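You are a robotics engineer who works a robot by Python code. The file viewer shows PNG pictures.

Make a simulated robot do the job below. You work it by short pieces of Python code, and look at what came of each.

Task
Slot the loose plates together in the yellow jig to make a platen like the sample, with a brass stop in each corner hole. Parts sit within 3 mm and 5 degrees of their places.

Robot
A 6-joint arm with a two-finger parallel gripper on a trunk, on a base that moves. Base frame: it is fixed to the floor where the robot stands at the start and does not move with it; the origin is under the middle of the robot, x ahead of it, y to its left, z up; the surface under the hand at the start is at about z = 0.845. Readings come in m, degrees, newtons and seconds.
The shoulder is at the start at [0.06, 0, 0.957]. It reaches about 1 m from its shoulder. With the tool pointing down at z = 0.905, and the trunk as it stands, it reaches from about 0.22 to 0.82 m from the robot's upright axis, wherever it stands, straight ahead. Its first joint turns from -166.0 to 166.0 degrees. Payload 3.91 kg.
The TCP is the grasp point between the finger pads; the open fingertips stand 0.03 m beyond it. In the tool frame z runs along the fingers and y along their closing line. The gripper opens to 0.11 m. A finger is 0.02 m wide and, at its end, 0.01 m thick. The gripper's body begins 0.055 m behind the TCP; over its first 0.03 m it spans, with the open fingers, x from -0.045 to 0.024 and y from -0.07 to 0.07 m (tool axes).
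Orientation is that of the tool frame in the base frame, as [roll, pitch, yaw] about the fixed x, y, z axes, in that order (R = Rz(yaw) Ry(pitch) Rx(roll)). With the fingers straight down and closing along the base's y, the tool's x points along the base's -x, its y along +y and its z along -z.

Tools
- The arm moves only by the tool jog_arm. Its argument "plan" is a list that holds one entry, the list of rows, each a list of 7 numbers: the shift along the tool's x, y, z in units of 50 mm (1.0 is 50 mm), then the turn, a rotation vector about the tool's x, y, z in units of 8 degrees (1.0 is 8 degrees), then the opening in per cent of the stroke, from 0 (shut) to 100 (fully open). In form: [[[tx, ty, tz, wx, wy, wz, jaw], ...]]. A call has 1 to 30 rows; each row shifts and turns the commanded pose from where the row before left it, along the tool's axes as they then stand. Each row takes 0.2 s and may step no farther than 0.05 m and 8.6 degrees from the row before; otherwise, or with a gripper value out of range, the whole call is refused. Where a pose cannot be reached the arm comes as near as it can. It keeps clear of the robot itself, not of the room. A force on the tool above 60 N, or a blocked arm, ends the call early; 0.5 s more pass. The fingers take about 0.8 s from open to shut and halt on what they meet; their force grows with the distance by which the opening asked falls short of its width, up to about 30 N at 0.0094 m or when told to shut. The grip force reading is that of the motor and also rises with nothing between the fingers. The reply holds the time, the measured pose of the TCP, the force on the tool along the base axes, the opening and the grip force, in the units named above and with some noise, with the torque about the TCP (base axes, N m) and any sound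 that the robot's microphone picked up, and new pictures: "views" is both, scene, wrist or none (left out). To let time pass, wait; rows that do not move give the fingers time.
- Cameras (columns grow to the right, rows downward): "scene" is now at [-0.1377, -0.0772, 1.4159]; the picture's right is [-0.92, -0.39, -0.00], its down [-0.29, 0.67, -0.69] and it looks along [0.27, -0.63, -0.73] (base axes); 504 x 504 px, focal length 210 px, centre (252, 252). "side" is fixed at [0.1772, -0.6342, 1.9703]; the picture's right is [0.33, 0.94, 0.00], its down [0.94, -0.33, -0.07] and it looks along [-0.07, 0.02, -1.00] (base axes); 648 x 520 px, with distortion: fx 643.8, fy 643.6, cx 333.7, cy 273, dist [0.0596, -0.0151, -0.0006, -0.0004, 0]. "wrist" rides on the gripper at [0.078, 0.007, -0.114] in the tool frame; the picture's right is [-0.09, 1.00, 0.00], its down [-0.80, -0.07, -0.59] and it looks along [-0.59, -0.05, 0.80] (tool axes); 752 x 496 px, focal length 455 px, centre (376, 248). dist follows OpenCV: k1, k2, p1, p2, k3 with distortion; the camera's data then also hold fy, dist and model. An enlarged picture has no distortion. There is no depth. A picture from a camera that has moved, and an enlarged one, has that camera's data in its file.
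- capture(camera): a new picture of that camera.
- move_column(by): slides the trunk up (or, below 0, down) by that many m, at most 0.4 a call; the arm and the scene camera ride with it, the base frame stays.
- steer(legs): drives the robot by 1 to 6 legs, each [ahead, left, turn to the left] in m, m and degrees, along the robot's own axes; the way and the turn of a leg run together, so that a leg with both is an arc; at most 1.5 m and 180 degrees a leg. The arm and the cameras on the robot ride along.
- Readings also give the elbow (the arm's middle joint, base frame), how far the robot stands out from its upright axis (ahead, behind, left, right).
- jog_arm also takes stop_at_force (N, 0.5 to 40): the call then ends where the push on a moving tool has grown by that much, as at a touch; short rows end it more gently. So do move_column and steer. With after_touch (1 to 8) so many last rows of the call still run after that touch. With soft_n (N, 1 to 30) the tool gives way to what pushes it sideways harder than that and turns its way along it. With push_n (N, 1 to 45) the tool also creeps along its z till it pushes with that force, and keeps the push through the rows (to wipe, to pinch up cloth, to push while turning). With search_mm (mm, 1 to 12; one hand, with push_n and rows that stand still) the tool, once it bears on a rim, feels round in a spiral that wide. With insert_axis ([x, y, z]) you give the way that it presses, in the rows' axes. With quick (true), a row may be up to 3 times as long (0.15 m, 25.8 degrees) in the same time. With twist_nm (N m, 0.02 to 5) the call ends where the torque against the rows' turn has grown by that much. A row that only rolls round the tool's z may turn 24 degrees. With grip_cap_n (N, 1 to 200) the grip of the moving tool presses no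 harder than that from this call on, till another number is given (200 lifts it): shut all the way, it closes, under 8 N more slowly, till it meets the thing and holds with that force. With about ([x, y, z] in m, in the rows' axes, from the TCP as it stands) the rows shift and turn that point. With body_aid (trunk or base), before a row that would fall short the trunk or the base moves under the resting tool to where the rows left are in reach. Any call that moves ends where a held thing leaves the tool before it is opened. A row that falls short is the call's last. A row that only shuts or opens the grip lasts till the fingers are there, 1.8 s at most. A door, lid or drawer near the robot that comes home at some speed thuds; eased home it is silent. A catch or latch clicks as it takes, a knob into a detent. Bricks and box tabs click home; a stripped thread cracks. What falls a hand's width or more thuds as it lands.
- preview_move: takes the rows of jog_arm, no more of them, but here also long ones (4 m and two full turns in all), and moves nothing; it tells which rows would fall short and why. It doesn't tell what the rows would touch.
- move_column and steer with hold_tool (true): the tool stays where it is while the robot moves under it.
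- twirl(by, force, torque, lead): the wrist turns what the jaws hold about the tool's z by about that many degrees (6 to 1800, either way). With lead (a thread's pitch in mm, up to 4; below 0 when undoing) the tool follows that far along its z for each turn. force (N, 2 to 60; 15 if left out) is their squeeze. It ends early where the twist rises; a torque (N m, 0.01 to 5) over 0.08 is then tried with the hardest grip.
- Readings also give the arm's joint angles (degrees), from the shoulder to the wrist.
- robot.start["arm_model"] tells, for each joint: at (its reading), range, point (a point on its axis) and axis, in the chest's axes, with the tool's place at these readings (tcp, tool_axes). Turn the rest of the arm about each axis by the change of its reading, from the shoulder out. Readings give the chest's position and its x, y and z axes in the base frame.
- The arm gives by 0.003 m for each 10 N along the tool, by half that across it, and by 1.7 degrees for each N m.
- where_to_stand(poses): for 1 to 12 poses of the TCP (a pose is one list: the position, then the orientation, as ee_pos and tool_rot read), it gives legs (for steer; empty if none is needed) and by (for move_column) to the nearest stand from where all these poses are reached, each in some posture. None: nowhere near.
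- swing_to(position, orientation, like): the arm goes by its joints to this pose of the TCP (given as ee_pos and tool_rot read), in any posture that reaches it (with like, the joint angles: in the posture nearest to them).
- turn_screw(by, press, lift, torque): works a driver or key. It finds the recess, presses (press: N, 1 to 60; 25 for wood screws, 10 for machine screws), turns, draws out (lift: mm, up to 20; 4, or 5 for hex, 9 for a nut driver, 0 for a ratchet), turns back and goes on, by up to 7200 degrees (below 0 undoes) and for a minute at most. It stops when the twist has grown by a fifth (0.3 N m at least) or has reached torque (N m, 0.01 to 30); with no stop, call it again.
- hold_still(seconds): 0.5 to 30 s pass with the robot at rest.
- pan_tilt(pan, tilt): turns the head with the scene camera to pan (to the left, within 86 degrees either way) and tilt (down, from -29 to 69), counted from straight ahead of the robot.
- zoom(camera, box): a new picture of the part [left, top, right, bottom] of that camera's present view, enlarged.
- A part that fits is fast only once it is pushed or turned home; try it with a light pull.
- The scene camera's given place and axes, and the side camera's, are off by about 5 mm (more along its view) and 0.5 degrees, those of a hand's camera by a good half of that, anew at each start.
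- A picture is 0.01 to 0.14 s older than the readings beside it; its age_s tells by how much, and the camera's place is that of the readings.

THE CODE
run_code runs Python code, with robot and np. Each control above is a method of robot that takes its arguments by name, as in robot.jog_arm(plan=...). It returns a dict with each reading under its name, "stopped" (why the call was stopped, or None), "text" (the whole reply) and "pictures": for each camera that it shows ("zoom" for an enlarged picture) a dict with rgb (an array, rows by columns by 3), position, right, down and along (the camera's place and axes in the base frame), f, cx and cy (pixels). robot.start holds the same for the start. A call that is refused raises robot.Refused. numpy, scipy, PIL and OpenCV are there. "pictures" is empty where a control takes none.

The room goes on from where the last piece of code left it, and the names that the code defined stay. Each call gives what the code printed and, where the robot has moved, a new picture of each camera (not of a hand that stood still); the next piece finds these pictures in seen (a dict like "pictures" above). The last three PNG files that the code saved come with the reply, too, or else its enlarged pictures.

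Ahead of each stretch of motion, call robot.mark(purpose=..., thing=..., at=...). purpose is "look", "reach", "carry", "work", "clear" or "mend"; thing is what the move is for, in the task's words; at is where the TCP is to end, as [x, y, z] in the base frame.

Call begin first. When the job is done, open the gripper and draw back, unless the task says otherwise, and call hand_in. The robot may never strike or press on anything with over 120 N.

Request:
begin()

```text
The code runs in /workdir/runs/start0.
time: 0.0
ee_pos: [0.2283, -0.3758, 1.1479]
tool_rot: [179.9, 0.0, 179.9]
force: [0.1, 0.4, -1.3]
ft_torque: [0.02, 0.02, 0.0]
finger_gap: 0.1101
grip_force: 0.1
joint angles: [56.6, 12.3, 0.0, 75.4, 0.0, 92.3, -56.6]
elbow: [0.084, -0.0386, 1.3866]
trunk travel left (down, up): [-0.372, 0.168]
robot x, y, heading: [-0.0018, -0.0016, 0.0]
stands out: [0.331, 0.28, 0.28, 0.445]
chest position: [0.0, -0.0002, 0.9572]
chest axes: [[1.0, 0.0, 0.0], [0.0, 1.0, 0.001], [0.0, -0.001, 1.0]]
head pan, tilt: [-66.9, 46.6]
at 0 s; pictures: scene, wrist, side
```

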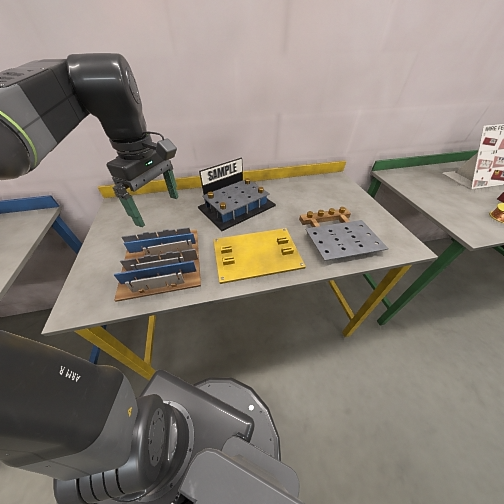

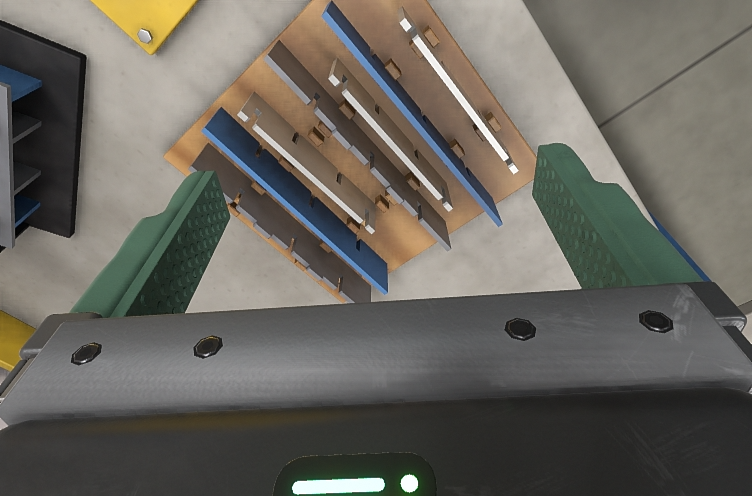

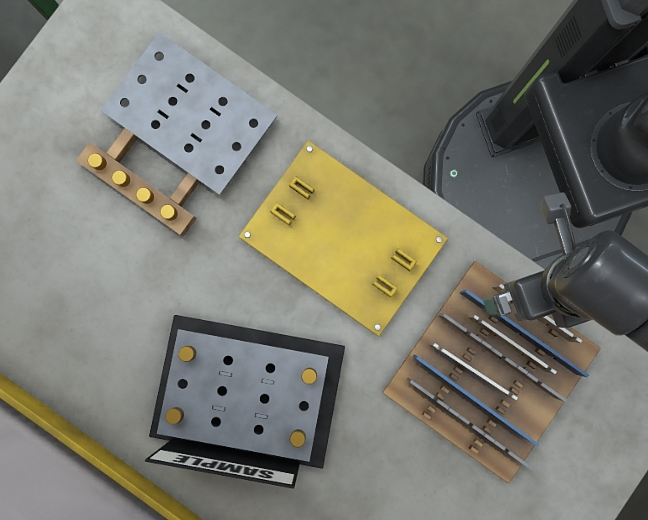

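```python
from PIL import Image
import json
print(robot.start.keys())
print({k:v for k,v in robot.start.items() if k not in('pictures','text')})
for k,p in robot.start['pictures'].items():
    print(k,{a:b for a,b in p.items() if a!='rgb'})
def sv(p,name):
    Image.fromarray(p['rgb']).save(name)
Z={}
def zm(cam,box,name):
    r=robot.zoom(camera=cam,box=box); p=r['pictures']['zoom']; Z[name]=p; sv(p,name+'.png'); print(name,p['rgb'].shape,{a:b for a,b in p.items() if a!='rgb'}); return p
zm('scene',[185,150,285,250],'sc_sample')
zm('scene',[105,210,215,320],'sc_rack')
zm('side',[370,250,610,490],'sd_rack')
```

```text
dict_keys(['stopped', 'text', 'time', 'ee_pos', 'tool_rot', 'force', 'ft_torque', 'finger_gap', 'grip_force', 'joint angles', 'elbow', 'trunk travel left (down, up)', 'robot x, y, heading', 'stands out', 'chest position', 'chest axes', 'head pan, tilt', 'pictures', 'arm_model'])
{'stopped': None, 'time': 0.0, 'ee_pos': [0.2283, -0.3758, 1.1479], 'tool_rot': [179.9, 0.0, 179.9], 'force': [0.1, 0.4, -1.3], 'ft_torque': [0.02, 0.02, 0.0], 'finger_gap': 0.1101, 'grip_force': 0.1, 'joint angles': [56.6, 12.3, 0.0, 75.4, 0.0, 92.3, -56.6], 'elbow': [0.084, -0.0386, 1.3866], 'trunk travel left (down, up)': [-0.372, 0.168], 'robot x, y, heading': [-0.0018, -0.0016, 0.0], 'stands out': [0.331, 0.28, 0.28, 0.445], 'chest position': [0.0, -0.0002, 0.9572], 'chest axes': [[1.0, 0.0, 0.0], [0.0, 1.0, 0.001], [0.0, -0.001, 1.0]], 'head pan, tilt': [-66.9, 46.6], 'arm_model': {'at': [56.56, 12.32, 0.0, 75.39, 0.0, 92.29, -56.56], 'range': [[-164.0, 164.0], [-84.0, 118.0], [0.0, 0.0], [2.0, 152.0], [-164.0, 164.0], [-115.0, 115.0], [-172.0, 172.0]], 'point': [[0.06, 0.0007, -0.1799], [0.06, 0.0009, 0.0001], [0.0752, -0.0219, 0.1262], [0.0837, -0.0345, 0.4309], [0.1482, -0.1323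, 0.3856], [0.2287, -0.3722, 0.3956], [0.2287, -0.3723, 0.3256]], 'axis': [[0.0, -0.001, -1.0], [0.8344, 0.5511, -0.0005], [0.0, 0.0, 0.0], [0.8344, 0.5511, -0.0005], [0.5507, -0.8337, 0.0406], [0.8344, 0.5511, -0.0006], [-0.0001, -0.0009, -1.0]], 'slides': [False, False, False, False, False, False, False], 'tcp': [0.2287, -0.3724, 0.1906], 'tool_axes': [[-1.0, 0.0, 0.0001], [0.0, 1.0, -0.0009], [-0.0001, -0.0009, -1.0]]}}
scene {'position': array([-0.1377, -0.0772,  1.4159]), 'right': array([-9.199e-01, -3.922e-01, -4.000e-04]), 'down': array([-0.2851,  0.6694, -0.686 ]), 'along': array([ 0.2693, -0.6309, -0.7276]), 'f': 209.6, 'cx': 252.0, 'cy': 252.0, 'age_s': 0.041}
wrist {'position': array([ 0.1496, -0.3676,  1.2599]), 'right': array([0.088 , 0.9961, 0.0014]), 'down': array([ 0.8008, -0.0715,  0.5947]), 'along': array([ 0.5924, -0.0512, -0.804 ]), 'f': 455.2, 'cx': 376.0, 'cy': 248.0, 'age_s': 0.043}
side {'position': array([ 0.1772, -0.6342,  1.9703]), 'right': array([0.3273, 0.9449, 0.    ]), 'down': array([ 0.9423, -0.3263, -0.0747]), 'along': array([-0.0706,  0.0244, -0.9972]), 'f': 643.8, 'cx': 333.7, 'cy': 273.0, 'fy': 643.6, 'dist': array([ 0.0596, -0.0151, -0.0006, -0.0004,  0.    ]), 'model': 'radial', 'age_s': 0.1}
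sc_sample (504, 504, 3) {'position': array([-0.1377, -0.0772,  1.4159]), 'right': array([-9.199e-01, -3.922e-01, -4.000e-04]), 'down': array([-0.2851,  0.6694, -0.686 ]), 'along': array([ 0.2693, -0.6309, -0.7276]), 'f': 1056.3, 'cx': 337.7, 'cy': 514.1, 'age_s': 0.041}
sc_rack (504, 504, 3) {'position': array([-0.1377, -0.0772,  1.4159]), 'right': array([-9.199e-01, -3.922e-01, -4.000e-04]), 'down': array([-0.2851,  0.6694, -0.686 ]), 'along': array([ 0.2693, -0.6309, -0.7276]), 'f': 960.3, 'cx': 673.5, 'cy': 192.4, 'age_s': 0.041}
sd_rack (520, 648, 3) {'position': array([ 0.1772, -0.6342,  1.9703]), 'right': array([0.3273, 0.9449, 0.    ]), 'down': array([ 0.9423, -0.3263, -0.0747]), 'along': array([-0.0706,  0.0244, -0.9972]), 'f': 1401.5, 'cx': -13.2, 'cy': 49.9, 'age_s': 0.1}
at 0 s; pictures: sc_sample.png, sc_rack.png, sd_rack.png
```

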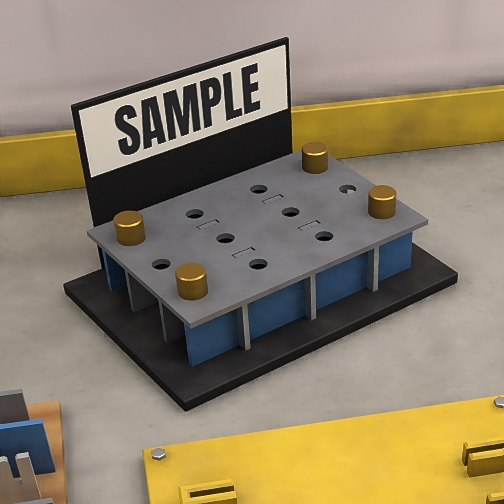

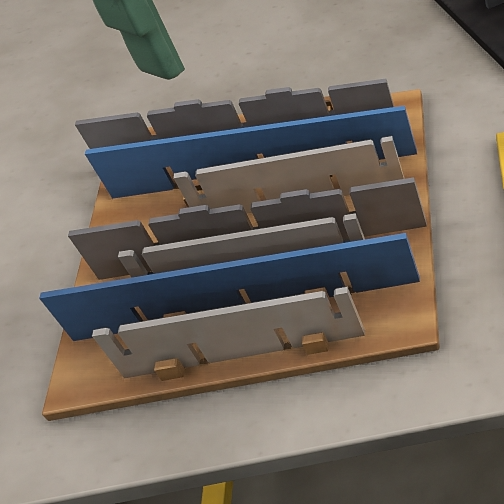

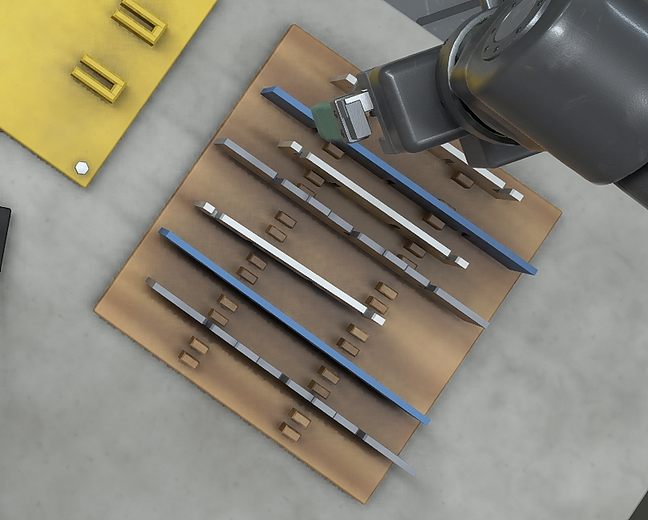

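```python
zm('side',[230,130,460,345],'sd_jig')
zm('side',[65,25,290,245],'sd_top')
zm('side',[135,300,355,500],'sd_sample')
```

```text
sd_jig (520, 648, 3) {'position': array([ 0.1772, -0.6342,  1.9703]), 'right': array([0.3273, 0.9449, 0.    ]), 'down': array([ 0.9423, -0.3263, -0.0747]), 'along': array([-0.0706,  0.0244, -0.9972]), 'f': 1559.3, 'cx': 296.6, 'cy': 345.3, 'age_s': 0.1}
sd_top (520, 648, 3) {'position': array([ 0.1772, -0.6342,  1.9703]), 'right': array([0.3273, 0.9449, 0.    ]), 'down': array([ 0.9423, -0.3263, -0.0747]), 'along': array([-0.0706,  0.0244, -0.9972]), 'f': 1534.2, 'cx': 692.4, 'cy': 585.5, 'age_s': 0.1}
sd_sample (520, 648, 3) {'position': array([ 0.1772, -0.6342,  1.9703]), 'right': array([0.3273, 0.9449, 0.    ]), 'down': array([ 0.9423, -0.3263, -0.0747]), 'along': array([-0.0706,  0.0244, -0.9972]), 'f': 1683.9, 'cx': 554.3, 'cy': -70.5, 'age_s': 0.1}
at 0 s; pictures: sd_jig.png, sd_top.png, sd_sample.png
```

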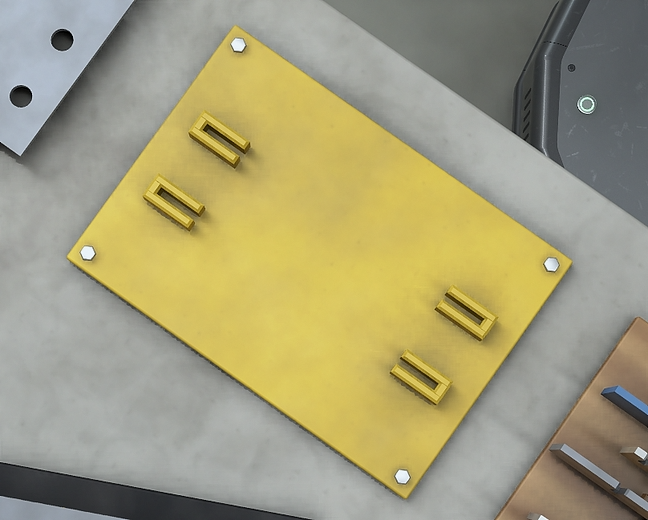

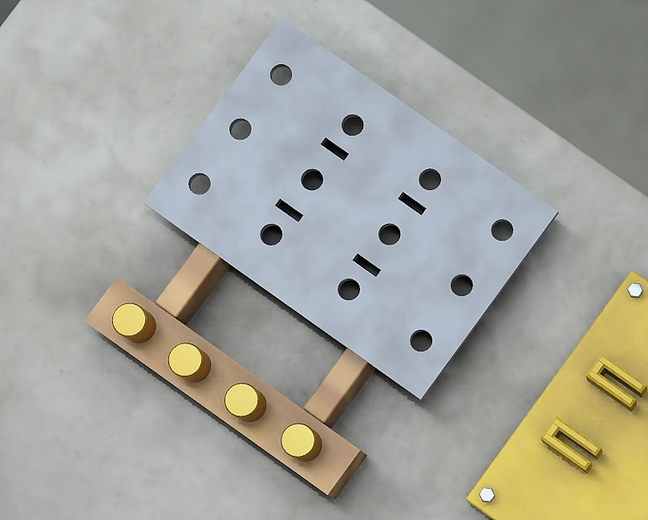

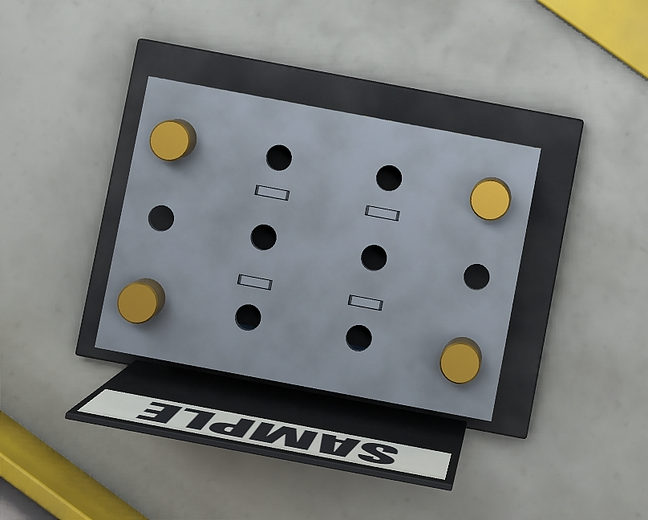

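```python
zm('scene',[208,205,313,310],'sc_jig')
zm('scene',[293,185,393,285],'sc_top')
zm('wrist',[150,0,560,310],'wr_rack')
```

```text
sc_jig (504, 504, 3) {'position': array([-0.1377, -0.0772,  1.4159]), 'right': array([-9.199e-01, -3.922e-01, -4.000e-04]), 'down': array([-0.2851,  0.6694, -0.686 ]), 'along': array([ 0.2693, -0.6309, -0.7276]), 'f': 1006.0, 'cx': 211.2, 'cy': 225.6, 'age_s': 0.041}
sc_top (504, 504, 3) {'position': array([-0.1377, -0.0772,  1.4159]), 'right': array([-9.199e-01, -3.922e-01, -4.000e-04]), 'down': array([-0.2851,  0.6694, -0.686 ]), 'along': array([ 0.2693, -0.6309, -0.7276]), 'f': 1056.3, 'cx': -206.6, 'cy': 337.7, 'age_s': 0.041}
wr_rack (496, 752, 3) {'position': array([ 0.1496, -0.3676,  1.2599]), 'right': array([0.088 , 0.9961, 0.0014]), 'down': array([ 0.8008, -0.0715,  0.5947]), 'along': array([ 0.5924, -0.0512, -0.804 ]), 'f': 728.4, 'cx': 409.6, 'cy': 396.8, 'age_s': 0.043}
at 0 s; pictures: sc_jig.png, sc_top.png, wr_rack.png
```

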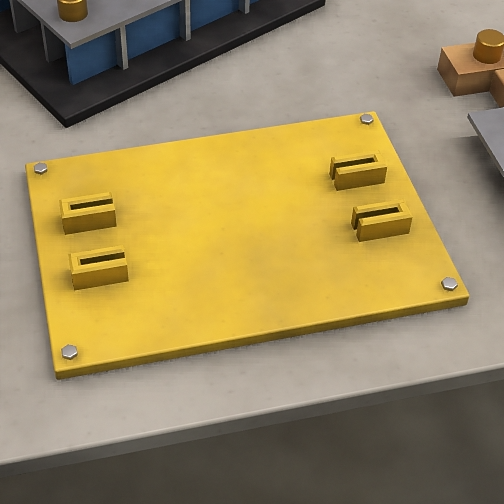

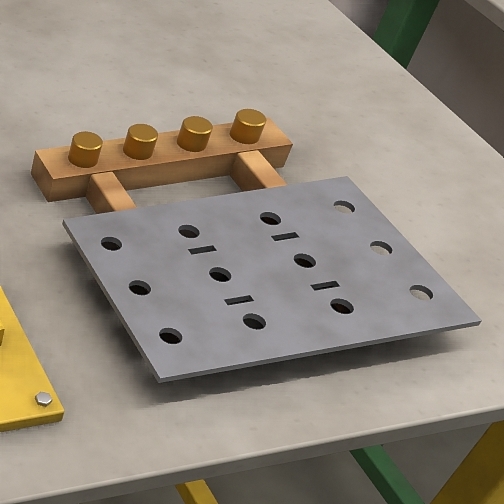

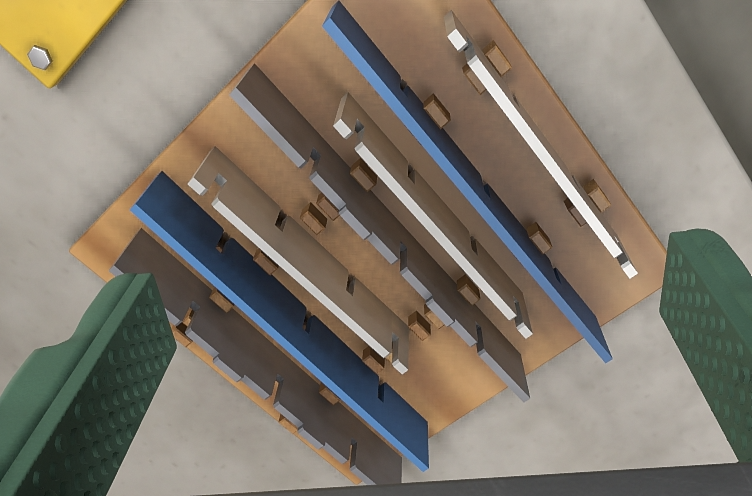

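```python
import cv2
from scipy.spatial.transform import Rotation as Rot
from scipy.optimize import least_squares
np.set_printoptions(precision=4,suppress=True,linewidth=160)
def camR(p):
    M=np.array([p['right'],p['down'],p['along']]).T
    u,s,vt=np.linalg.svd(M); return u@vt
def ray(p,u,v):
    d=camR(p)@np.array([(u-p['cx'])/p['f'],(v-p['cy'])/p['f'],1.0]); return np.array(p['position']),d/np.linalg.norm(d)
def bp(p,u,v,z):
    o,d=ray(p,u,v); return o+d*(z-o[2])/d[2]
def pr(p,X):
    X=np.atleast_2d(X); c=(X-p['position'])@camR(p); return np.c_[p['cx']+p['f']*c[:,0]/c[:,2],p['cy']+p['f']*c[:,1]/c[:,2]]
def tri(obs):
    A=np.zeros((3,3));b=np.zeros(3)
    for p,u,v in obs:
        o,d=ray(p,u,v);M=np.eye(3)-np.outer(d,d);A+=M;b+=M@o
    X=np.linalg.solve(A,b)
    e=[np.linalg.norm(np.cross(X-ray(p,u,v)[0],ray(p,u,v)[1]))*1000 for p,u,v in obs]
    return X,np.round(e,1)
# jig bolts
for a,b in [((238,45),(450,284)),((87,253),(367,118.5)),((551.5,264),(69.5,352)),((402,476.5),(40.5,167.5))]:
    print(tri([(Z['sd_jig'],*a),(Z['sc_jig'],*b)]))
print(tri([(Z['sd_jig'],402,476.5),(Z['sc_jig'],40.5,167.5),(Z['wr_rack'],38,57)]))
print('top')
for a,b in [((282,20),(480,320)),((145,204),(348,176.5)),((558,213),(159,377)),((421,399),(63,221))]:
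    print(tri([(Z['sd_top'],*a),(Z['sc_top'],*b)]))
print('sample top')
for a,b in [((149,77),(428,220)),((541,149),(191,323)),((492,420),(87,232))]:
    print(tri([(Z['sd_sample'],*a),(Z['sc_sample'],*b)]))
zm('scene',[108,222,192,306],'sc_rack2')
zm('scene',[195,165,279,249],'sc_sample2')
zm('wrist',[0,20,190,260],'wr_sample')
```

```text
(array([-0.1168, -0.5745,  0.8613]), array([4.4, 4.4]))
(array([-0.0087, -0.7255,  0.8619]), array([4.6, 4.6]))
(array([ 0.1063, -0.4136,  0.862 ]), array([3.6, 3.6]))
(array([ 0.2146, -0.5648,  0.8619]), array([4., 4.]))
(array([ 0.2144, -0.5639,  0.8609]), array([4.4, 4. , 2.1]))
top
(array([-0.387 , -0.7555,  0.8768]), array([5.1, 5.1]))
(array([-0.2891, -0.8919,  0.8773]), array([4.3, 4.3]))
(array([-0.1845, -0.6099,  0.8773]), array([4.4, 4.4]))
(array([-0.0873, -0.7469,  0.8759]), array([4.8, 4.8]))
sample top
(array([ 0.1111, -0.876 ,  0.9139]), array([4.6, 4.6]))
(array([ 0.2323, -0.6592,  0.914 ]), array([3.6, 3.6]))
(array([ 0.3797, -0.7415,  0.9127]), array([4.1, 4.1]))
sc_rack2 (504, 504, 3) {'position': array([-0.1377, -0.0772,  1.4159]), 'right': array([-0.9199, -0.3922, -0.0004]), 'down': array([-0.2851,  0.6694, -0.686 ]), 'along': array([ 0.2693, -0.6309, -0.7276]), 'f': 1257.5, 'cx': 864.0, 'cy': 180.0, 'age_s': 0.041}
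sc_sample2 (504, 504, 3) {'position': array([-0.1377, -0.0772,  1.4159]), 'right': array([-0.9199, -0.3922, -0.0004]), 'down': array([-0.2851,  0.6694, -0.686 ]), 'along': array([ 0.2693, -0.6309, -0.7276]), 'f': 1257.5, 'cx': 342.0, 'cy': 522.0, 'age_s': 0.041}
wr_sample (496, 752, 3) {'position': array([ 0.1496, -0.3676,  1.2599]), 'right': array([0.088 , 0.9961, 0.0014]), 'down': array([ 0.8008, -0.0715,  0.5947]), 'along': array([ 0.5924, -0.0512, -0.804 ]), 'f': 940.8, 'cx': 777.1, 'cy': 471.2, 'age_s': 0.043}
at 0 s; pictures: sc_rack2.png, sc_sample2.png, wr_sample.png
```

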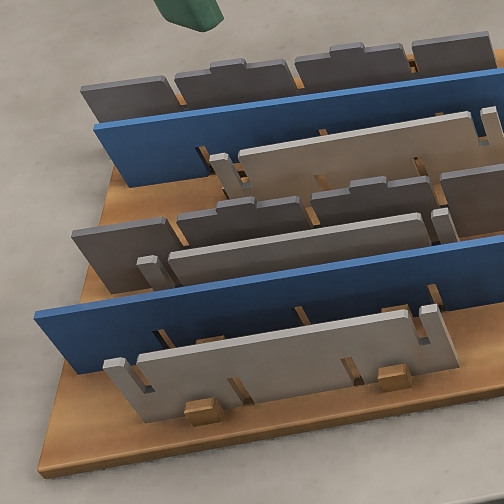

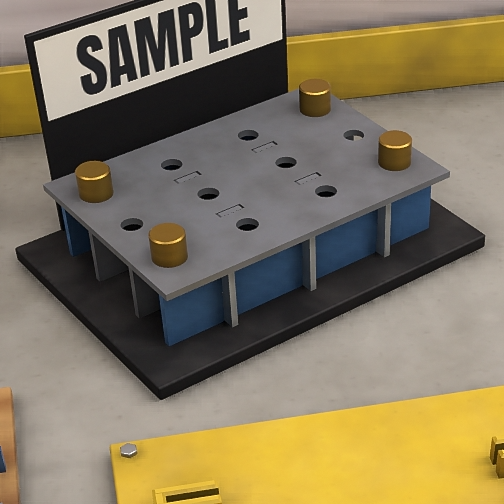

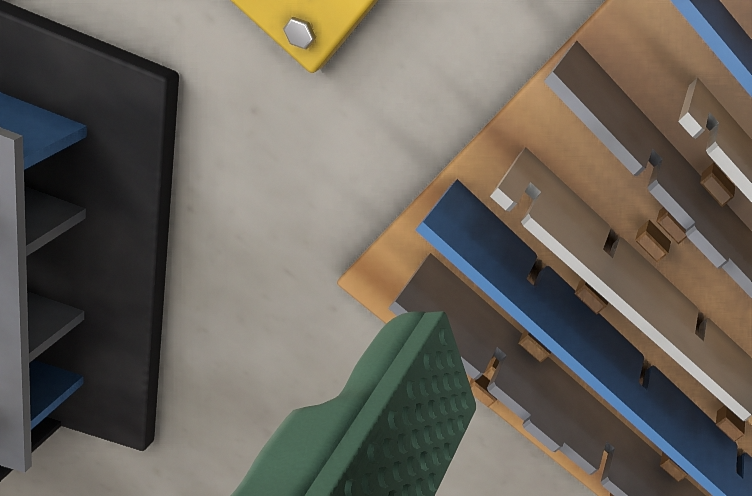

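```python
zm('side',[240,158,348,245],'sd_jigA')
zm('side',[340,228,448,315],'sd_jigB')
zm('scene',[212,228,254,270],'sc_jigB')
```

```text
sd_jigA (520, 648, 3) {'position': array([ 0.1772, -0.6342,  1.9703]), 'right': array([0.3273, 0.9449, 0.    ]), 'down': array([ 0.9423, -0.3263, -0.0747]), 'along': array([-0.0706,  0.0244, -0.9972]), 'f': 3852.5, 'cx': 561.0, 'cy': 686.6, 'age_s': 0.1}
sd_jigB (520, 648, 3) {'position': array([ 0.1772, -0.6342,  1.9703]), 'right': array([0.3273, 0.9449, 0.    ]), 'down': array([ 0.9423, -0.3263, -0.0747]), 'along': array([-0.0706,  0.0244, -0.9972]), 'f': 3845.0, 'cx': -35.5, 'cy': 268.5, 'age_s': 0.1}
sc_jigB (504, 504, 3) {'position': array([-0.1377, -0.0772,  1.4159]), 'right': array([-0.9199, -0.3922, -0.0004]), 'down': array([-0.2851,  0.6694, -0.686 ]), 'along': array([ 0.2693, -0.6309, -0.7276]), 'f': 2515.0, 'cx': 480.0, 'cy': 288.0, 'age_s': 0.041}
at 0 s; pictures: sd_jigA.png, sd_jigB.png, sc_jigB.png
```

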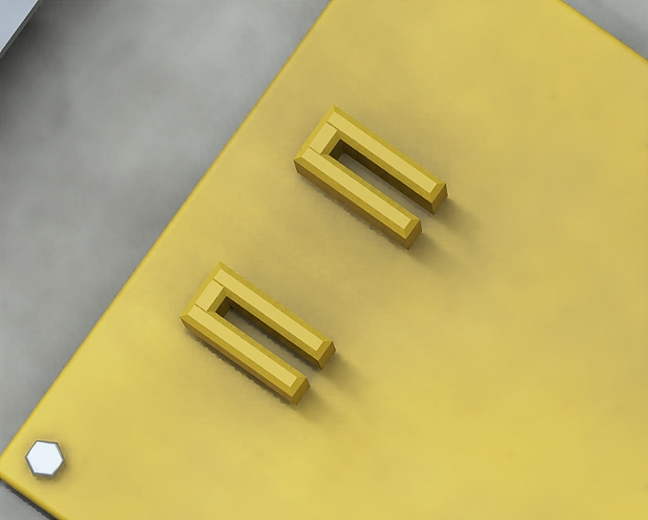

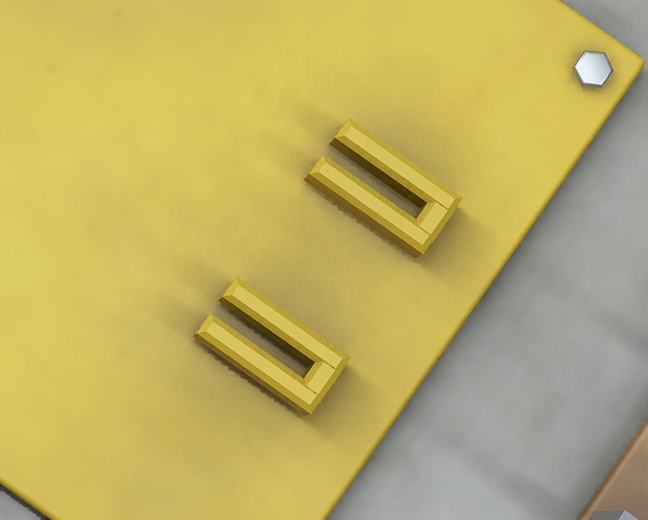

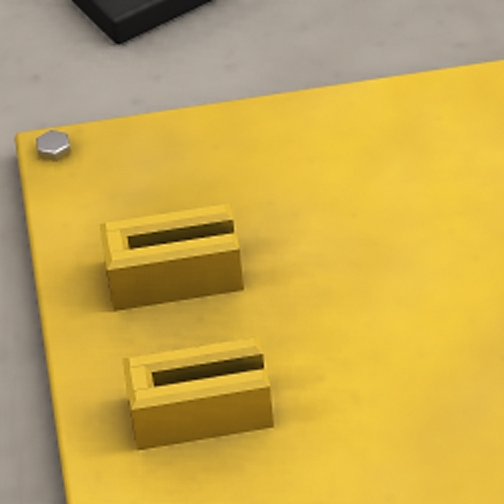

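```python
zm('wrist',[190,30,400,168],'wr_a')
zm('wrist',[320,130,530,268],'wr_b')
zm('wrist',[310,0,520,138],'wr_c')
```

```text
wr_a (496, 752, 3) {'position': array([ 0.1496, -0.3676,  1.2599]), 'right': array([0.088 , 0.9961, 0.0014]), 'down': array([ 0.8008, -0.0715,  0.5947]), 'along': array([ 0.5924, -0.0512, -0.804 ]), 'f': 1630.2, 'cx': 666.1, 'cy': 781.6, 'age_s': 0.043}
wr_b (496, 752, 3) {'position': array([ 0.1496, -0.3676,  1.2599]), 'right': array([0.088 , 0.9961, 0.0014]), 'down': array([ 0.8008, -0.0715,  0.5947]), 'along': array([ 0.5924, -0.0512, -0.804 ]), 'f': 1630.2, 'cx': 200.5, 'cy': 423.5, 'age_s': 0.043}
wr_c (496, 752, 3) {'position': array([ 0.1496, -0.3676,  1.2599]), 'right': array([0.088 , 0.9961, 0.0014]), 'down': array([ 0.8008, -0.0715,  0.5947]), 'along': array([ 0.5924, -0.0512, -0.804 ]), 'f': 1630.2, 'cx': 236.3, 'cy': 888.1, 'age_s': 0.043}
at 0 s; pictures: wr_a.png, wr_b.png, wr_c.png
```

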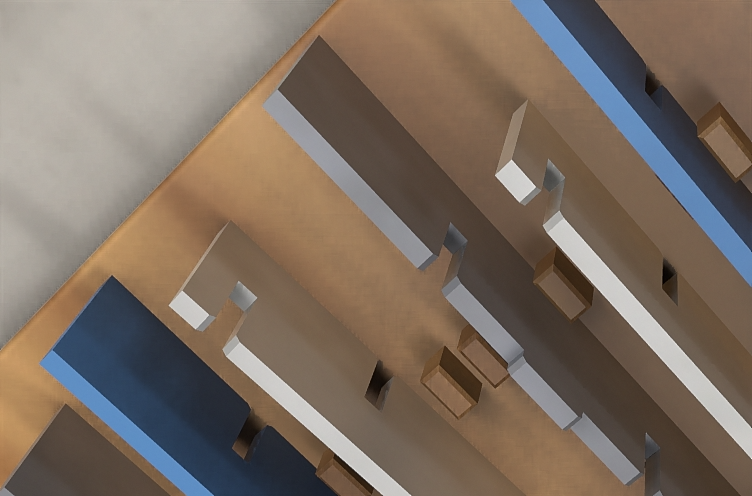

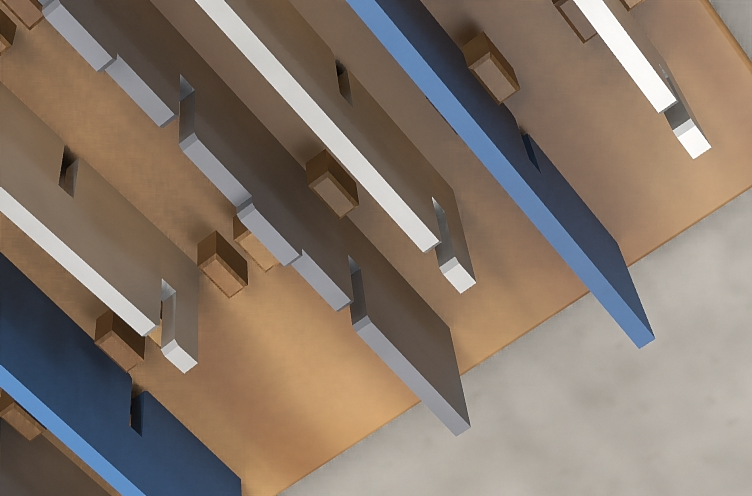

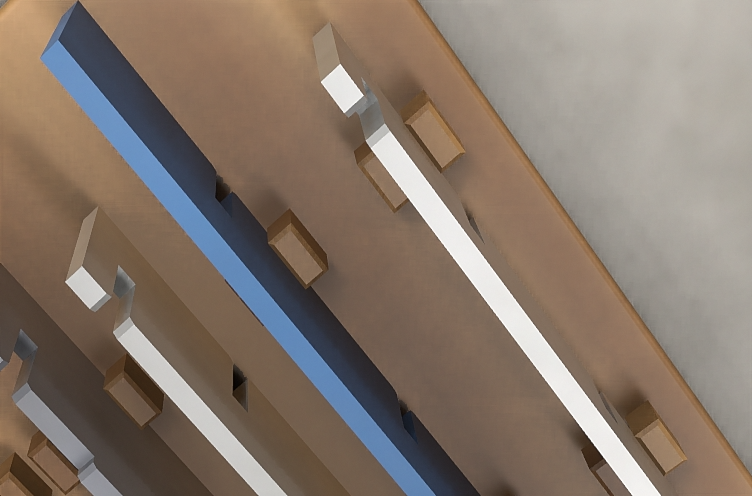

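```python
zm('side',[400,270,545,386],'sd_rackA')
zm('side',[470,325,615,441],'sd_rackB')
zm('side',[395,365,540,481],'sd_rackC')
```

```text
sd_rackA (520, 648, 3) {'position': array([ 0.1772, -0.6342,  1.9703]), 'right': array([0.3273, 0.9449, 0.    ]), 'down': array([ 0.9423, -0.3263, -0.0747]), 'along': array([-0.0706,  0.0244, -0.9972]), 'f': 2887.9, 'cx': -295.7, 'cy': 13.4, 'age_s': 0.1}
sd_rackB (520, 648, 3) {'position': array([ 0.1772, -0.6342,  1.9703]), 'right': array([0.3273, 0.9449, 0.    ]), 'down': array([ 0.9423, -0.3263, -0.0747]), 'along': array([-0.0706,  0.0244, -0.9972]), 'f': 2896.3, 'cx': -607.2, 'cy': -232.1, 'age_s': 0.1}
sd_rackC (520, 648, 3) {'position': array([ 0.1772, -0.6342,  1.9703]), 'right': array([0.3273, 0.9449, 0.    ]), 'down': array([ 0.9423, -0.3263, -0.0747]), 'along': array([-0.0706,  0.0244, -0.9972]), 'f': 2896.7, 'cx': -274.3, 'cy': -411.4, 'age_s': 0.1}
at 0 s; pictures: sd_rackA.png, sd_rackB.png, sd_rackC.png
```

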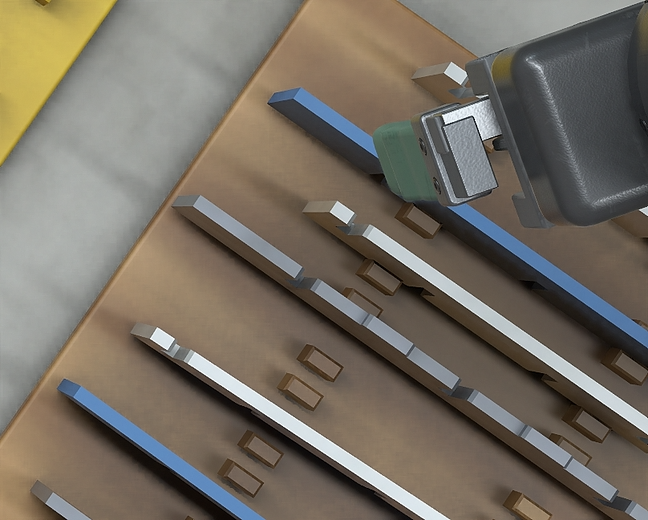

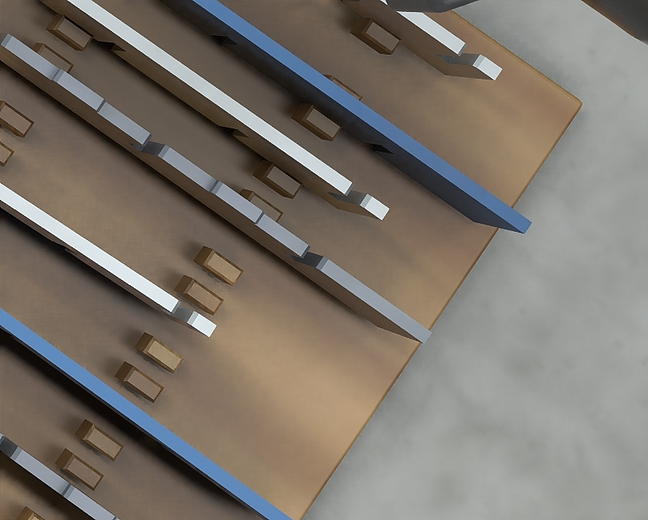

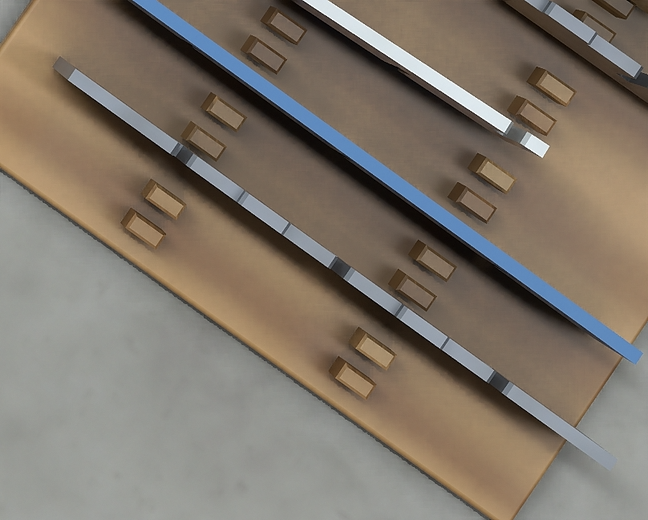

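```python
P={
'B1Ln':[('sd_rackA',301,87),('wr_c',59,44),('sc_rack',407,239.5)],
'B1Lf':[('sd_rackA',293,99),('wr_c',41,57)],
'X1Ln':[('sd_rackA',452,62),('wr_c',341,65)],
'X1Lf':[('sd_rackA',444,73),('wr_c',320,79)],
'X2Ln':[('sd_rackA',337,200),('wr_c',83,268)],
'X2Lf':[('sd_rackA',329,211),('wr_c',66,281)],
'L1Ln':[('sd_rackA',199,195),('wr_a',279,92)],
'L1Lf':[('sd_rackA',190,208),('wr_a',264,104)],
'X3Ln':[('sd_rackA',158,326),('wr_a',182,291)],
'X3Lf':[('sd_rackA',149,338),('wr_a',168,305)],
'B2Ln':[('sd_rackA',80,386),('wr_a',54,351)],
'B2Lf':[('sd_rackA',71,398),('wr_a',41,363)],
'X1Rn':[('sd_rackB',502,69),('wr_b',711,148),('sc_rack2',103,367)],
'X1Rf':[('sd_rackB',494,80),('wr_b',693,159)],
'B1Rn':[('sd_rackB',532,222),('wr_b',655,338),('sc_rack2',34,319)],
'B1Rf':[('sd_rackB',524,233),('wr_b',640,348),('sc_rack2',36,311)],
'X2Rn':[('sd_rackB',389,209),('wr_b',476,283)],
'X2Rf':[('sd_rackB',381,220),('wr_b',461,293)],
'L1Rn':[('sd_rackB',432,333),('wr_b',470,427),('sc_rack2',72,237)],
'L1Rf':[('sd_rackB',424,344),('wr_b',456,436),('sc_rack2',74,230)],
'X3Rn':[('sd_rackB',216,325),('wr_b',198,363)],
'X3Rf':[('sd_rackB',208,337),('wr_b',185,373)],
'B2Rn':[('sd_rackC',643,352),('sc_rack2',94,130),('wr_rack',430,467)],
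'L2Rf':[('sd_rackC',609,470),('sc_rack2',82,86)],
'bolt1':[('sd_jig',238,45),('sc_jig',450,283)],
'bolt2':[('sd_jigA',44.5,458.5),('sc_jig',367,117.5)],
'bolt3':[('sd_jigB',593.5,68.5),('sc_jig',69.5,351)],
'bolt4':[('sd_jig',402,476.5),('sc_jigB',52.5,141.5),('wr_sample',298,33)],
'top1':[('sd_top',282,20),('sc_top',480,320)],
'top2':[('sd_top',145,204),('sc_top',348,176.5)],
'top3':[('sd_top',557,212),('sc_top',159,377)],
'top4':[('sd_top',421,399),('sc_top',63,221)],
's1':[('sd_sample',149,77),('sc_sample2',450,172)],
's2':[('sd_sample',541,149),('sc_sample2',167,294),('wr_sample',21,137)],
's3':[('sd_sample',492,420),('sc_sample2',43,186),('wr_sample',25,471)],
'rackc1':[('sd_rackB',583,102),('sc_rack2',38,470)],
'rackc2':[('sd_rack',95,311),('wr_sample',338,282),('sc_rack',422,91)],
'st1':[('sd_top',128,320),('sc_top',250,118)],
'st2':[('sd_top',184,360),('sc_top',196,125)],
'st3':[('sd_top',241,400),('sc_top',141,133)],
'st4':[('sd_top',298,440),('sc_top',86,140)],
'ss1':[('sd_sample',170,141),('sc_sample2',315,88)],
'ss2':[('sd_sample',490,201),('sc_sample2',396,141)],
'ss2':[('sd_sample',490,201),('sc_sample2',167,234)],
'ss1':[('sd_sample',170,141),('sc_sample2',396,141)],
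'ss3':[('sd_sample',137,304),('sc_sample2',316,88)],
'ss4':[('sd_sample',460,364),('sc_sample2',92,171)],
}
def corr(p,c):
    q=dict(p); R=camR(p); q['position']=np.array(p['position'])+R@c[:3]; R2=R@Rot.from_rotvec(c[3:]).as_matrix()
    q['right'],q['down'],q['along']=R2.T; return q
names=list(P)
X0=np.array([tri([(Z[a],u,v) for a,u,v in P[n]])[0] for n in names])
ci={'sd':0,'sc':1,'wr':2}
def res(x):
    C=x[:18].reshape(3,6); X=x[18:].reshape(-1,3); r=[]
    cc={a:corr(Z[a],C[ci[a[:2]]]) for a in Z}
    for i,n in enumerate(names):
        for a,u,v in P[n]:
            r+=list(pr(cc[a],X[i])[0]-[u+.5,v+.5])
    sg=np.array([[.003,.003,.005]+[.005]*3,[.003,.003,.005]+[.005]*3,[.002,.002,.003]+[.003]*3])
    return np.r_[r,(C/sg).ravel()]
s=least_squares(res,np.r_[np.zeros(18),X0.ravel()],loss='soft_l1',x_scale=1e-3)
C0=s.x[:18].reshape(3,6); print(C0); XX=dict(zip(names,s.x[18:].reshape(-1,3)))
print(np.abs(s.fun).max(), s.fun.std())
d=XX['bolt3']-XX['bolt1']+XX['bolt4']-XX['bolt2']; th=np.arctan2(d[1],d[0]); print(np.degrees(th))
jc=sum(XX['bolt%d'%i] for i in (1,2,3,4))/4
Rj=Rot.from_euler('z',th).as_matrix()
for n in names: print(n,XX[n],((XX[n]-jc*[1,1,0])@Rj*1000).round(1))
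print(jc)
```

```text
[[-0.0003  0.0006  0.0018 -0.0035  0.0013 -0.0013]
 [ 0.0008  0.0007 -0.0008 -0.0055  0.0041  0.0001]
 [ 0.0001  0.0004 -0.0004 -0.0004 -0.0011 -0.0009]]
5.437033226949325 0.6136874021642806
35.64348924021983
B1Ln [ 0.2048 -0.408   0.8969] [221.4  41.9 896.9]
B1Lf [ 0.207  -0.412   0.8967] [220.9  37.3 896.7]
X1Ln [ 0.2135 -0.3519  0.8983] [261.2  82.3 898.3]
X1Lf [ 0.216  -0.3562  0.8967] [260.7  77.4 896.7]
X2Ln [ 0.2481 -0.4094  0.8984] [255.8  15.5 898.4]
X2Lf [ 0.2508 -0.4135  0.8975] [255.6  10.5 897.5]
L1Ln [ 0.23   -0.4567  0.8968] [213.5 -12.5 896.8]
L1Lf [ 0.233  -0.4612  0.8936] [213.3 -17.9 893.6]
X3Ln [ 0.2698 -0.4878  0.8985] [227.7 -60.9 898.5]
X3Lf [ 0.273  -0.4923  0.8974] [227.8 -66.4 897.4]
B2Ln [ 0.2816 -0.522   0.8964] [217.5 -95.6 896.4]
B2Lf [ 0.2848 -0.5265  0.895 ] [ 217.4 -101.1  895. ]
X1Rn [ 0.3443 -0.2585  0.8979] [421.9  82.  897.9]
X1Rf [ 0.347  -0.2626  0.8976] [421.8  77.1 897.6]
B1Rn [ 0.4004 -0.2675  0.8968] [462.2  42.  896.8]
B1Rf [ 0.4031 -0.2715  0.8971] [462.1  37.2 897.1]
X2Rn [ 0.3786 -0.3155  0.8972] [416.6  15.7 897.2]
X2Rf [ 0.3815 -0.3194  0.8969] [416.7  10.8 896.9]
L1Rn [ 0.426  -0.3164  0.8966] [454.6 -12.7 896.6]
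L1Rf [ 0.4288 -0.3204  0.8967] [454.5 -17.5 896.7]
X3Rn [ 0.3975 -0.39    0.8971] [388.5 -55.9 897.1]
X3Rf [ 0.4008 -0.3939  0.8964] [388.9 -61.  896.4]
B2Rn [ 0.4785 -0.3831  0.8963] [458.3 -97.5 896.3]
L2Rf [ 0.5141 -0.4094  0.8964] [ 472.  -139.6  896.4]
bolt1 [-0.1178 -0.5759  0.8527] [-138.6   93.4  852.7]
bolt2 [-0.0091 -0.7277  0.8532] [-138.7  -93.4  853.2]
bolt3 [ 0.1075 -0.4143  0.8527] [138.7  93.3 852.7]
bolt4 [ 0.2163 -0.5661  0.8531] [138.6 -93.3 853.1]
top1 [-0.3904 -0.7572  0.8682] [-465.8  104.8  868.2]
top2 [-0.2918 -0.8947  0.868 ] [-465.8  -64.4  868. ]
top3 [-0.1868 -0.6116  0.8682] [-215.5  104.5  868.2]
top4 [-0.0885 -0.7494  0.8662] [-215.9  -64.7  866.2]
s1 [ 0.1113 -0.88    0.9037] [-129.6 -287.3  903.7]
s2 [ 0.2343 -0.6612  0.9007] [  97.9 -181.2  900.7]
s3 [ 0.3824 -0.7447  0.9031] [ 169.6 -335.3  903.1]
rackc1 [ 0.3741 -0.2156  0.8469] [471.1  99.5 846.9]
rackc2 [ 0.3264 -0.5945  0.8435] [ 211.5 -180.6  843.5]
st1 [-0.2078 -0.929   0.8807] [-417.5 -141.1  880.7]
st2 [-0.1666 -0.8996  0.8812] [-366.9 -141.3  881.2]
st3 [-0.1256 -0.8698  0.8811] [-316.3 -141.   881.1]
st4 [-0.0847 -0.84    0.8823] [-265.6 -140.5  882.3]
ss1 [ 0.154  -0.8758  0.922 ] [ -92.5 -308.7  922. ]
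ss2 [ 0.2532 -0.7009  0.9226] [  90.1 -224.4  922.6]
ss3 [ 0.2417 -0.9259  0.9216] [ -50.4 -400.6  921.6]
ss4 [ 0.3409 -0.7501  0.9224] [ 132.7 -315.5  922.4]
[ 0.0492 -0.571   0.8529]
at 0 s; pictures: none, as the robot has not moved
```

```python
zm('wrist',[50,150,320,328],'wr_fL')
zm('wrist',[490,130,752,303],'wr_fR')
zm('scene',[95,130,195,230],'sc_grip')
```

```text
wr_fL (496, 752, 3) {'position': array([ 0.1496, -0.3676,  1.2599]), 'right': array([0.088 , 0.9961, 0.0014]), 'down': array([ 0.8008, -0.0715,  0.5947]), 'along': array([ 0.5924, -0.0512, -0.804 ]), 'f': 1267.9, 'cx': 908.0, 'cy': 273.1, 'age_s': 0.043}
wr_fR (496, 752, 3) {'position': array([ 0.1496, -0.3676,  1.2599]), 'right': array([0.088 , 0.9961, 0.0014]), 'down': array([ 0.8008, -0.0715,  0.5947]), 'along': array([ 0.5924, -0.0512, -0.804 ]), 'f': 1305.2, 'cx': -326.0, 'cy': 338.3, 'age_s': 0.043}
sc_grip (504, 504, 3) {'position': array([-0.1377, -0.0772,  1.4159]), 'right': array([-0.9199, -0.3922, -0.0004]), 'down': array([-0.2851,  0.6694, -0.686 ]), 'along': array([ 0.2693, -0.6309, -0.7276]), 'f': 1056.3, 'cx': 791.3, 'cy': 614.9, 'age_s': 0.041}
at 0 s; pictures: wr_fL.png, wr_fR.png, sc_grip.png
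```

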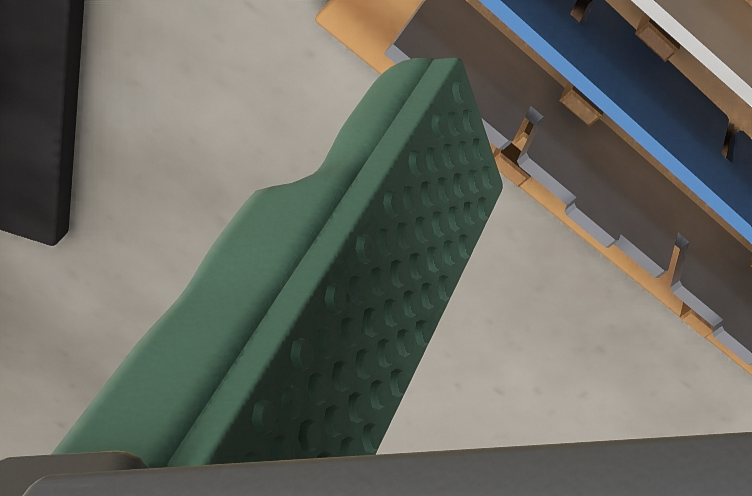

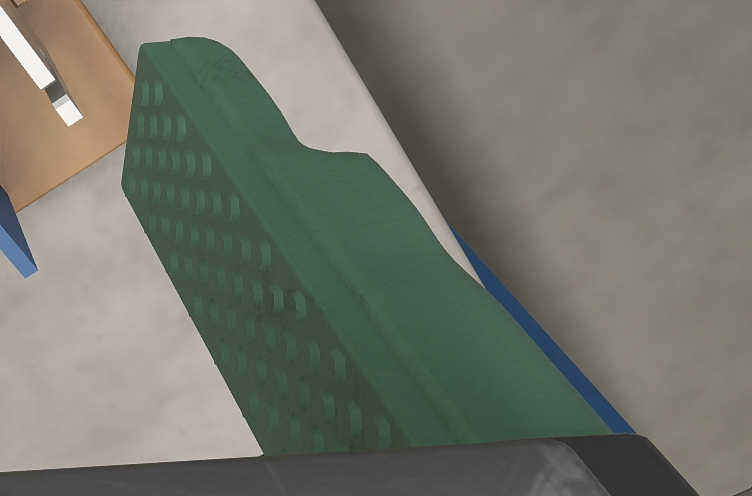

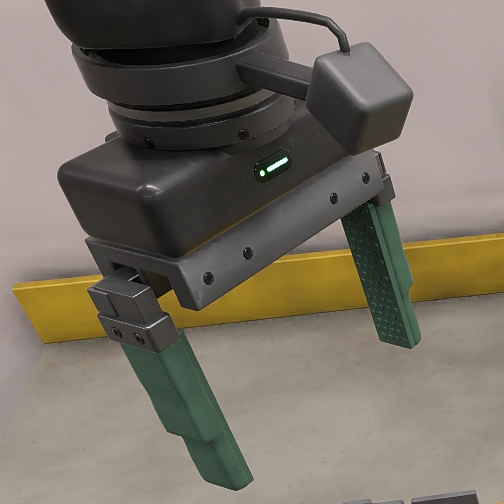

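```python
def Rt(r): return Rot.from_euler('xyz',r['tool_rot'],degrees=True).as_matrix()
S=robot.start; R0=Rt(S); p0=np.array(S['ee_pos'])
def intool(p,r):
    R=Rt(r);q=dict(p);q['position']=(np.array(p['position'])-r['ee_pos'])@R
    for k in('right','down','along'): q[k]=np.array(p[k])@R
    return q
w=intool(S['pictures']['wrist'],S); print({k:w[k] for k in('position','right','down','along')})
def bpl(p,u,v,n,c):
    o,d=ray(p,u,v); n=np.array(n,float); return o+d*(c-o@n)/(d@n)
L=intool(Z['wr_fL'],S);Rr=intool(Z['wr_fR'],S)
print('L inner',[bpl(L,u,v,[0,1,0],-0.055)*1000 for u,v in[(458,58),(503,188),(376,453),(210,463)]])
print('R inner',[bpl(Rr,u,v,[0,1,0],0.055)*1000 for u,v in[(139,44),(121,186),(263,455),(410,445)]])
print('L prof',[bpl(L,u,v,[1,0,0],0.010)*1000 for u,v in[(458,58),(400,62),(320,172),(257,190),(185,292),(55,452)]])
print('R prof',[bpl(Rr,u,v,[1,0,0],0.010)*1000 for u,v in[(139,44),(225,43),(302,146),(368,154),(447,252),(612,433)]])
G=intool(corr(Z['sc_grip'],C0[1]),S)
print('grip front x=.024',[bpl(G,u,v,[1,0,0],0.022)*1000 for u,v in[(197,312),(387,190),(175,262),(140,195)]])
print('tips',pr(G,np.array([[.01,.055,.03],[.01,-.055,.03],[-.01,-.055,.03]])))
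# table edge
sd=corr(Z['sd_jig'],C0[0]); sc=corr(Z['sc_jig'],C0[1]); sdt=corr(Z['sd_top'],C0[0]); sct=corr(Z['sc_top'],C0[1])
J=lambda X:((X-jc*[1,1,0])@Rj*1000).round(1)
for z in(0.835,0.84,0.845):
    print(z,J(bp(sd,327,0,z)),J(bp(sd,647,226,z)),J(bp(sdt,367,0,z)),J(bp(sc,0,463,z)),J(bp(sc,503,366,z)))
print('pockets')
A=corr(Z['sd_jigA'],C0[0]);B=corr(Z['sd_jigB'],C0[0]);scB=corr(Z['sc_jigB'],C0[1])
print(J(tri([(B,349,119),(scB,269,384)])[0]),J(tri([(B,462,198),(scB,130,406)])[0]))
for p,u,v in[(A,340,140),(A,329,155),(A,228,297),(A,217,312),(B,428,203),(B,416,219),(B,315,361),(B,303,377)]: print(J(bp(p,u,v,0.867)))
for z in (0.848,0.85,0.852): print(J(bp(scB,273,426,z)),J(bp(scB,137,449,z)))
```

```text
{'position': array([ 0.0787,  0.0083, -0.112 ]), 'right': array([-0.0863,  0.9963,  0.0003]), 'down': array([-0.8009, -0.0691, -0.5948]), 'along': array([-0.5925, -0.0516,  0.8039])}
L inner [array([ 10.2145, -55.    ,  33.4664]), array([ -9.8448, -55.    ,  34.1666]), array([ -9.691 , -55.    , -17.0669]), array([  9.795 , -55.    , -37.9264])]
R inner [array([13.8426, 55.    , 25.4986]), array([-4.285 , 55.    , 25.1554]), array([ -5.1525,  55.    , -22.4139]), array([ 13.2546,  55.    , -42.001 ])]
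L prof [array([ 10.    , -55.1981,  33.9219]), array([ 10.    , -62.8201,  34.1027]), array([ 10.    , -63.1869,   7.6976]), array([ 10.    , -69.163 ,   4.8142]), array([ 10.    , -68.5511, -13.6318]), array([ 10.    , -69.3763, -35.6094])]
R prof [array([10.    , 57.7687, 33.6424]), array([10.    , 67.2912, 32.0676]), array([10.    , 66.579 ,  6.7556]), array([10.    , 72.0846,  4.1857]), array([ 10.    ,  71.4338, -13.8618]), array([ 10.    ,  71.8412, -38.6054])]
grip front x=.024 [array([ 22.    ,  58.6096, -53.44  ]), array([ 22.    , -54.5228, -52.2613]), array([ 22.    ,  58.2954, -73.6755]), array([ 22.    ,  59.8798, -99.4353])]
tips [[259.253  471.1181]
 [413.0684 343.9686]
 [380.7981 335.3806]]
0.835 [-108.1  162.6  835. ] [180.6 160.4 835. ] [-438.7  161.7  835. ] [194.2 158.3 835. ] [-155.   158.6  835. ]
0.84 [-107.3  161.3  840. ] [180.1 159.2 840. ] [-436.5  160.5  840. ] [193.7 161.3 840. ] [-152.5  161.7  840. ]
0.845 [-106.6  160.   845. ] [179.6 157.9 845. ] [-434.2  159.2  845. ] [193.2 164.3 845. ] [-150.   164.7  845. ]
pockets
[ 88.7  37.5 868.7] [128.5  37.5 869.2]
[-120.9   31.   867. ]
[-121.    25.6  867. ]
[-120.6  -25.1  867. ]
[-120.7  -30.5  867. ]
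[120.8  31.  867. ]
[120.7  25.2 867. ]
[120.4 -25.1 867. ]
[120.2 -30.8 867. ]
[ 88.9  35.8 848. ] [129.   35.8 848. ]
[ 89.   37.5 850. ] [129.   37.5 850. ]
[ 89.2  39.2 852. ] [129.   39.2 852. ]
at 0 s; pictures: none, as the robot has not moved
```

```python
import time
from scipy.ndimage import map_coordinates
def ortho(p,o,ex,ey,xr,yr,ppm=4,grid=10):
    xs=np.arange(xr[0],xr[1],1/ppm)+.5/ppm; ys=np.arange(yr[1],yr[0],-1/ppm)-.5/ppm
    gx,gy=np.meshgrid(xs,ys); X=np.array(o)+gx.reshape(-1,1)*1e-3*np.array(ex)+gy.reshape(-1,1)*1e-3*np.array(ey)
    uv=(pr(p,X)-.5).astype(np.float32).reshape(gx.shape+(2,))
    im=cv2.remap(p['rgb'],uv[...,0],uv[...,1],cv2.INTER_CUBIC).copy()
    if grid:
        for x in range(int(np.ceil(xr[0]/grid))*grid,int(xr[1]),grid):
            u=int((x-xr[0])*ppm); cv2.line(im,(u,0),(u,8),(255,0,0),1); cv2.putText(im,str(x),(u-10,20),0,.33,(255,0,0),1)
            for y in range(int(np.ceil(yr[0]/grid))*grid,int(yr[1]),grid):
                v=int((yr[1]-y)*ppm); im[max(v-1,0):v+1,max(u-1,0):u+1]=(255,0,0)
        for y in range(int(np.ceil(yr[0]/grid))*grid,int(yr[1]),grid):
            v=int((yr[1]-y)*ppm); cv2.putText(im,str(y),(0,v+3),0,.33,(255,0,0),1)
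    return im
def svi(im,name): Image.fromarray(im).save(name+'.png')
ex,ey,ez=Rj.T
scr=corr(Z['sc_rack'],C0[1])
ims=[]
for a,b in[('X1Ln','X1Rn'),('B1Ln','B1Rn'),('L1Ln','L1Rn')]:
    ims.append(ortho(scr,(XX[a]+XX[b])/2,ex,ez,(-130,130),(-58,14),4))
svi(np.vstack(ims),'o1')
tc=sum(XX['top%d'%i] for i in(1,2,3,4))/4; tc[2]=0.868
svi(ortho(corr(Z['sd_top'],C0[0]),tc,ex,ey,(-135,135),(-95,95),4),'o2')
e1=XX['s2']-XX['s1'];e1[2]=0;e1/=np.linalg.norm(e1); scn=(XX['s1']+XX['s3'])/2
svi(ortho(corr(Z['sd_sample'],C0[0]),scn,e1,np.cross(ez,e1),(-135,135),(-95,95),4),'o3')
```

```text
at 0 s; pictures: o1.png, o2.png, o3.png
```

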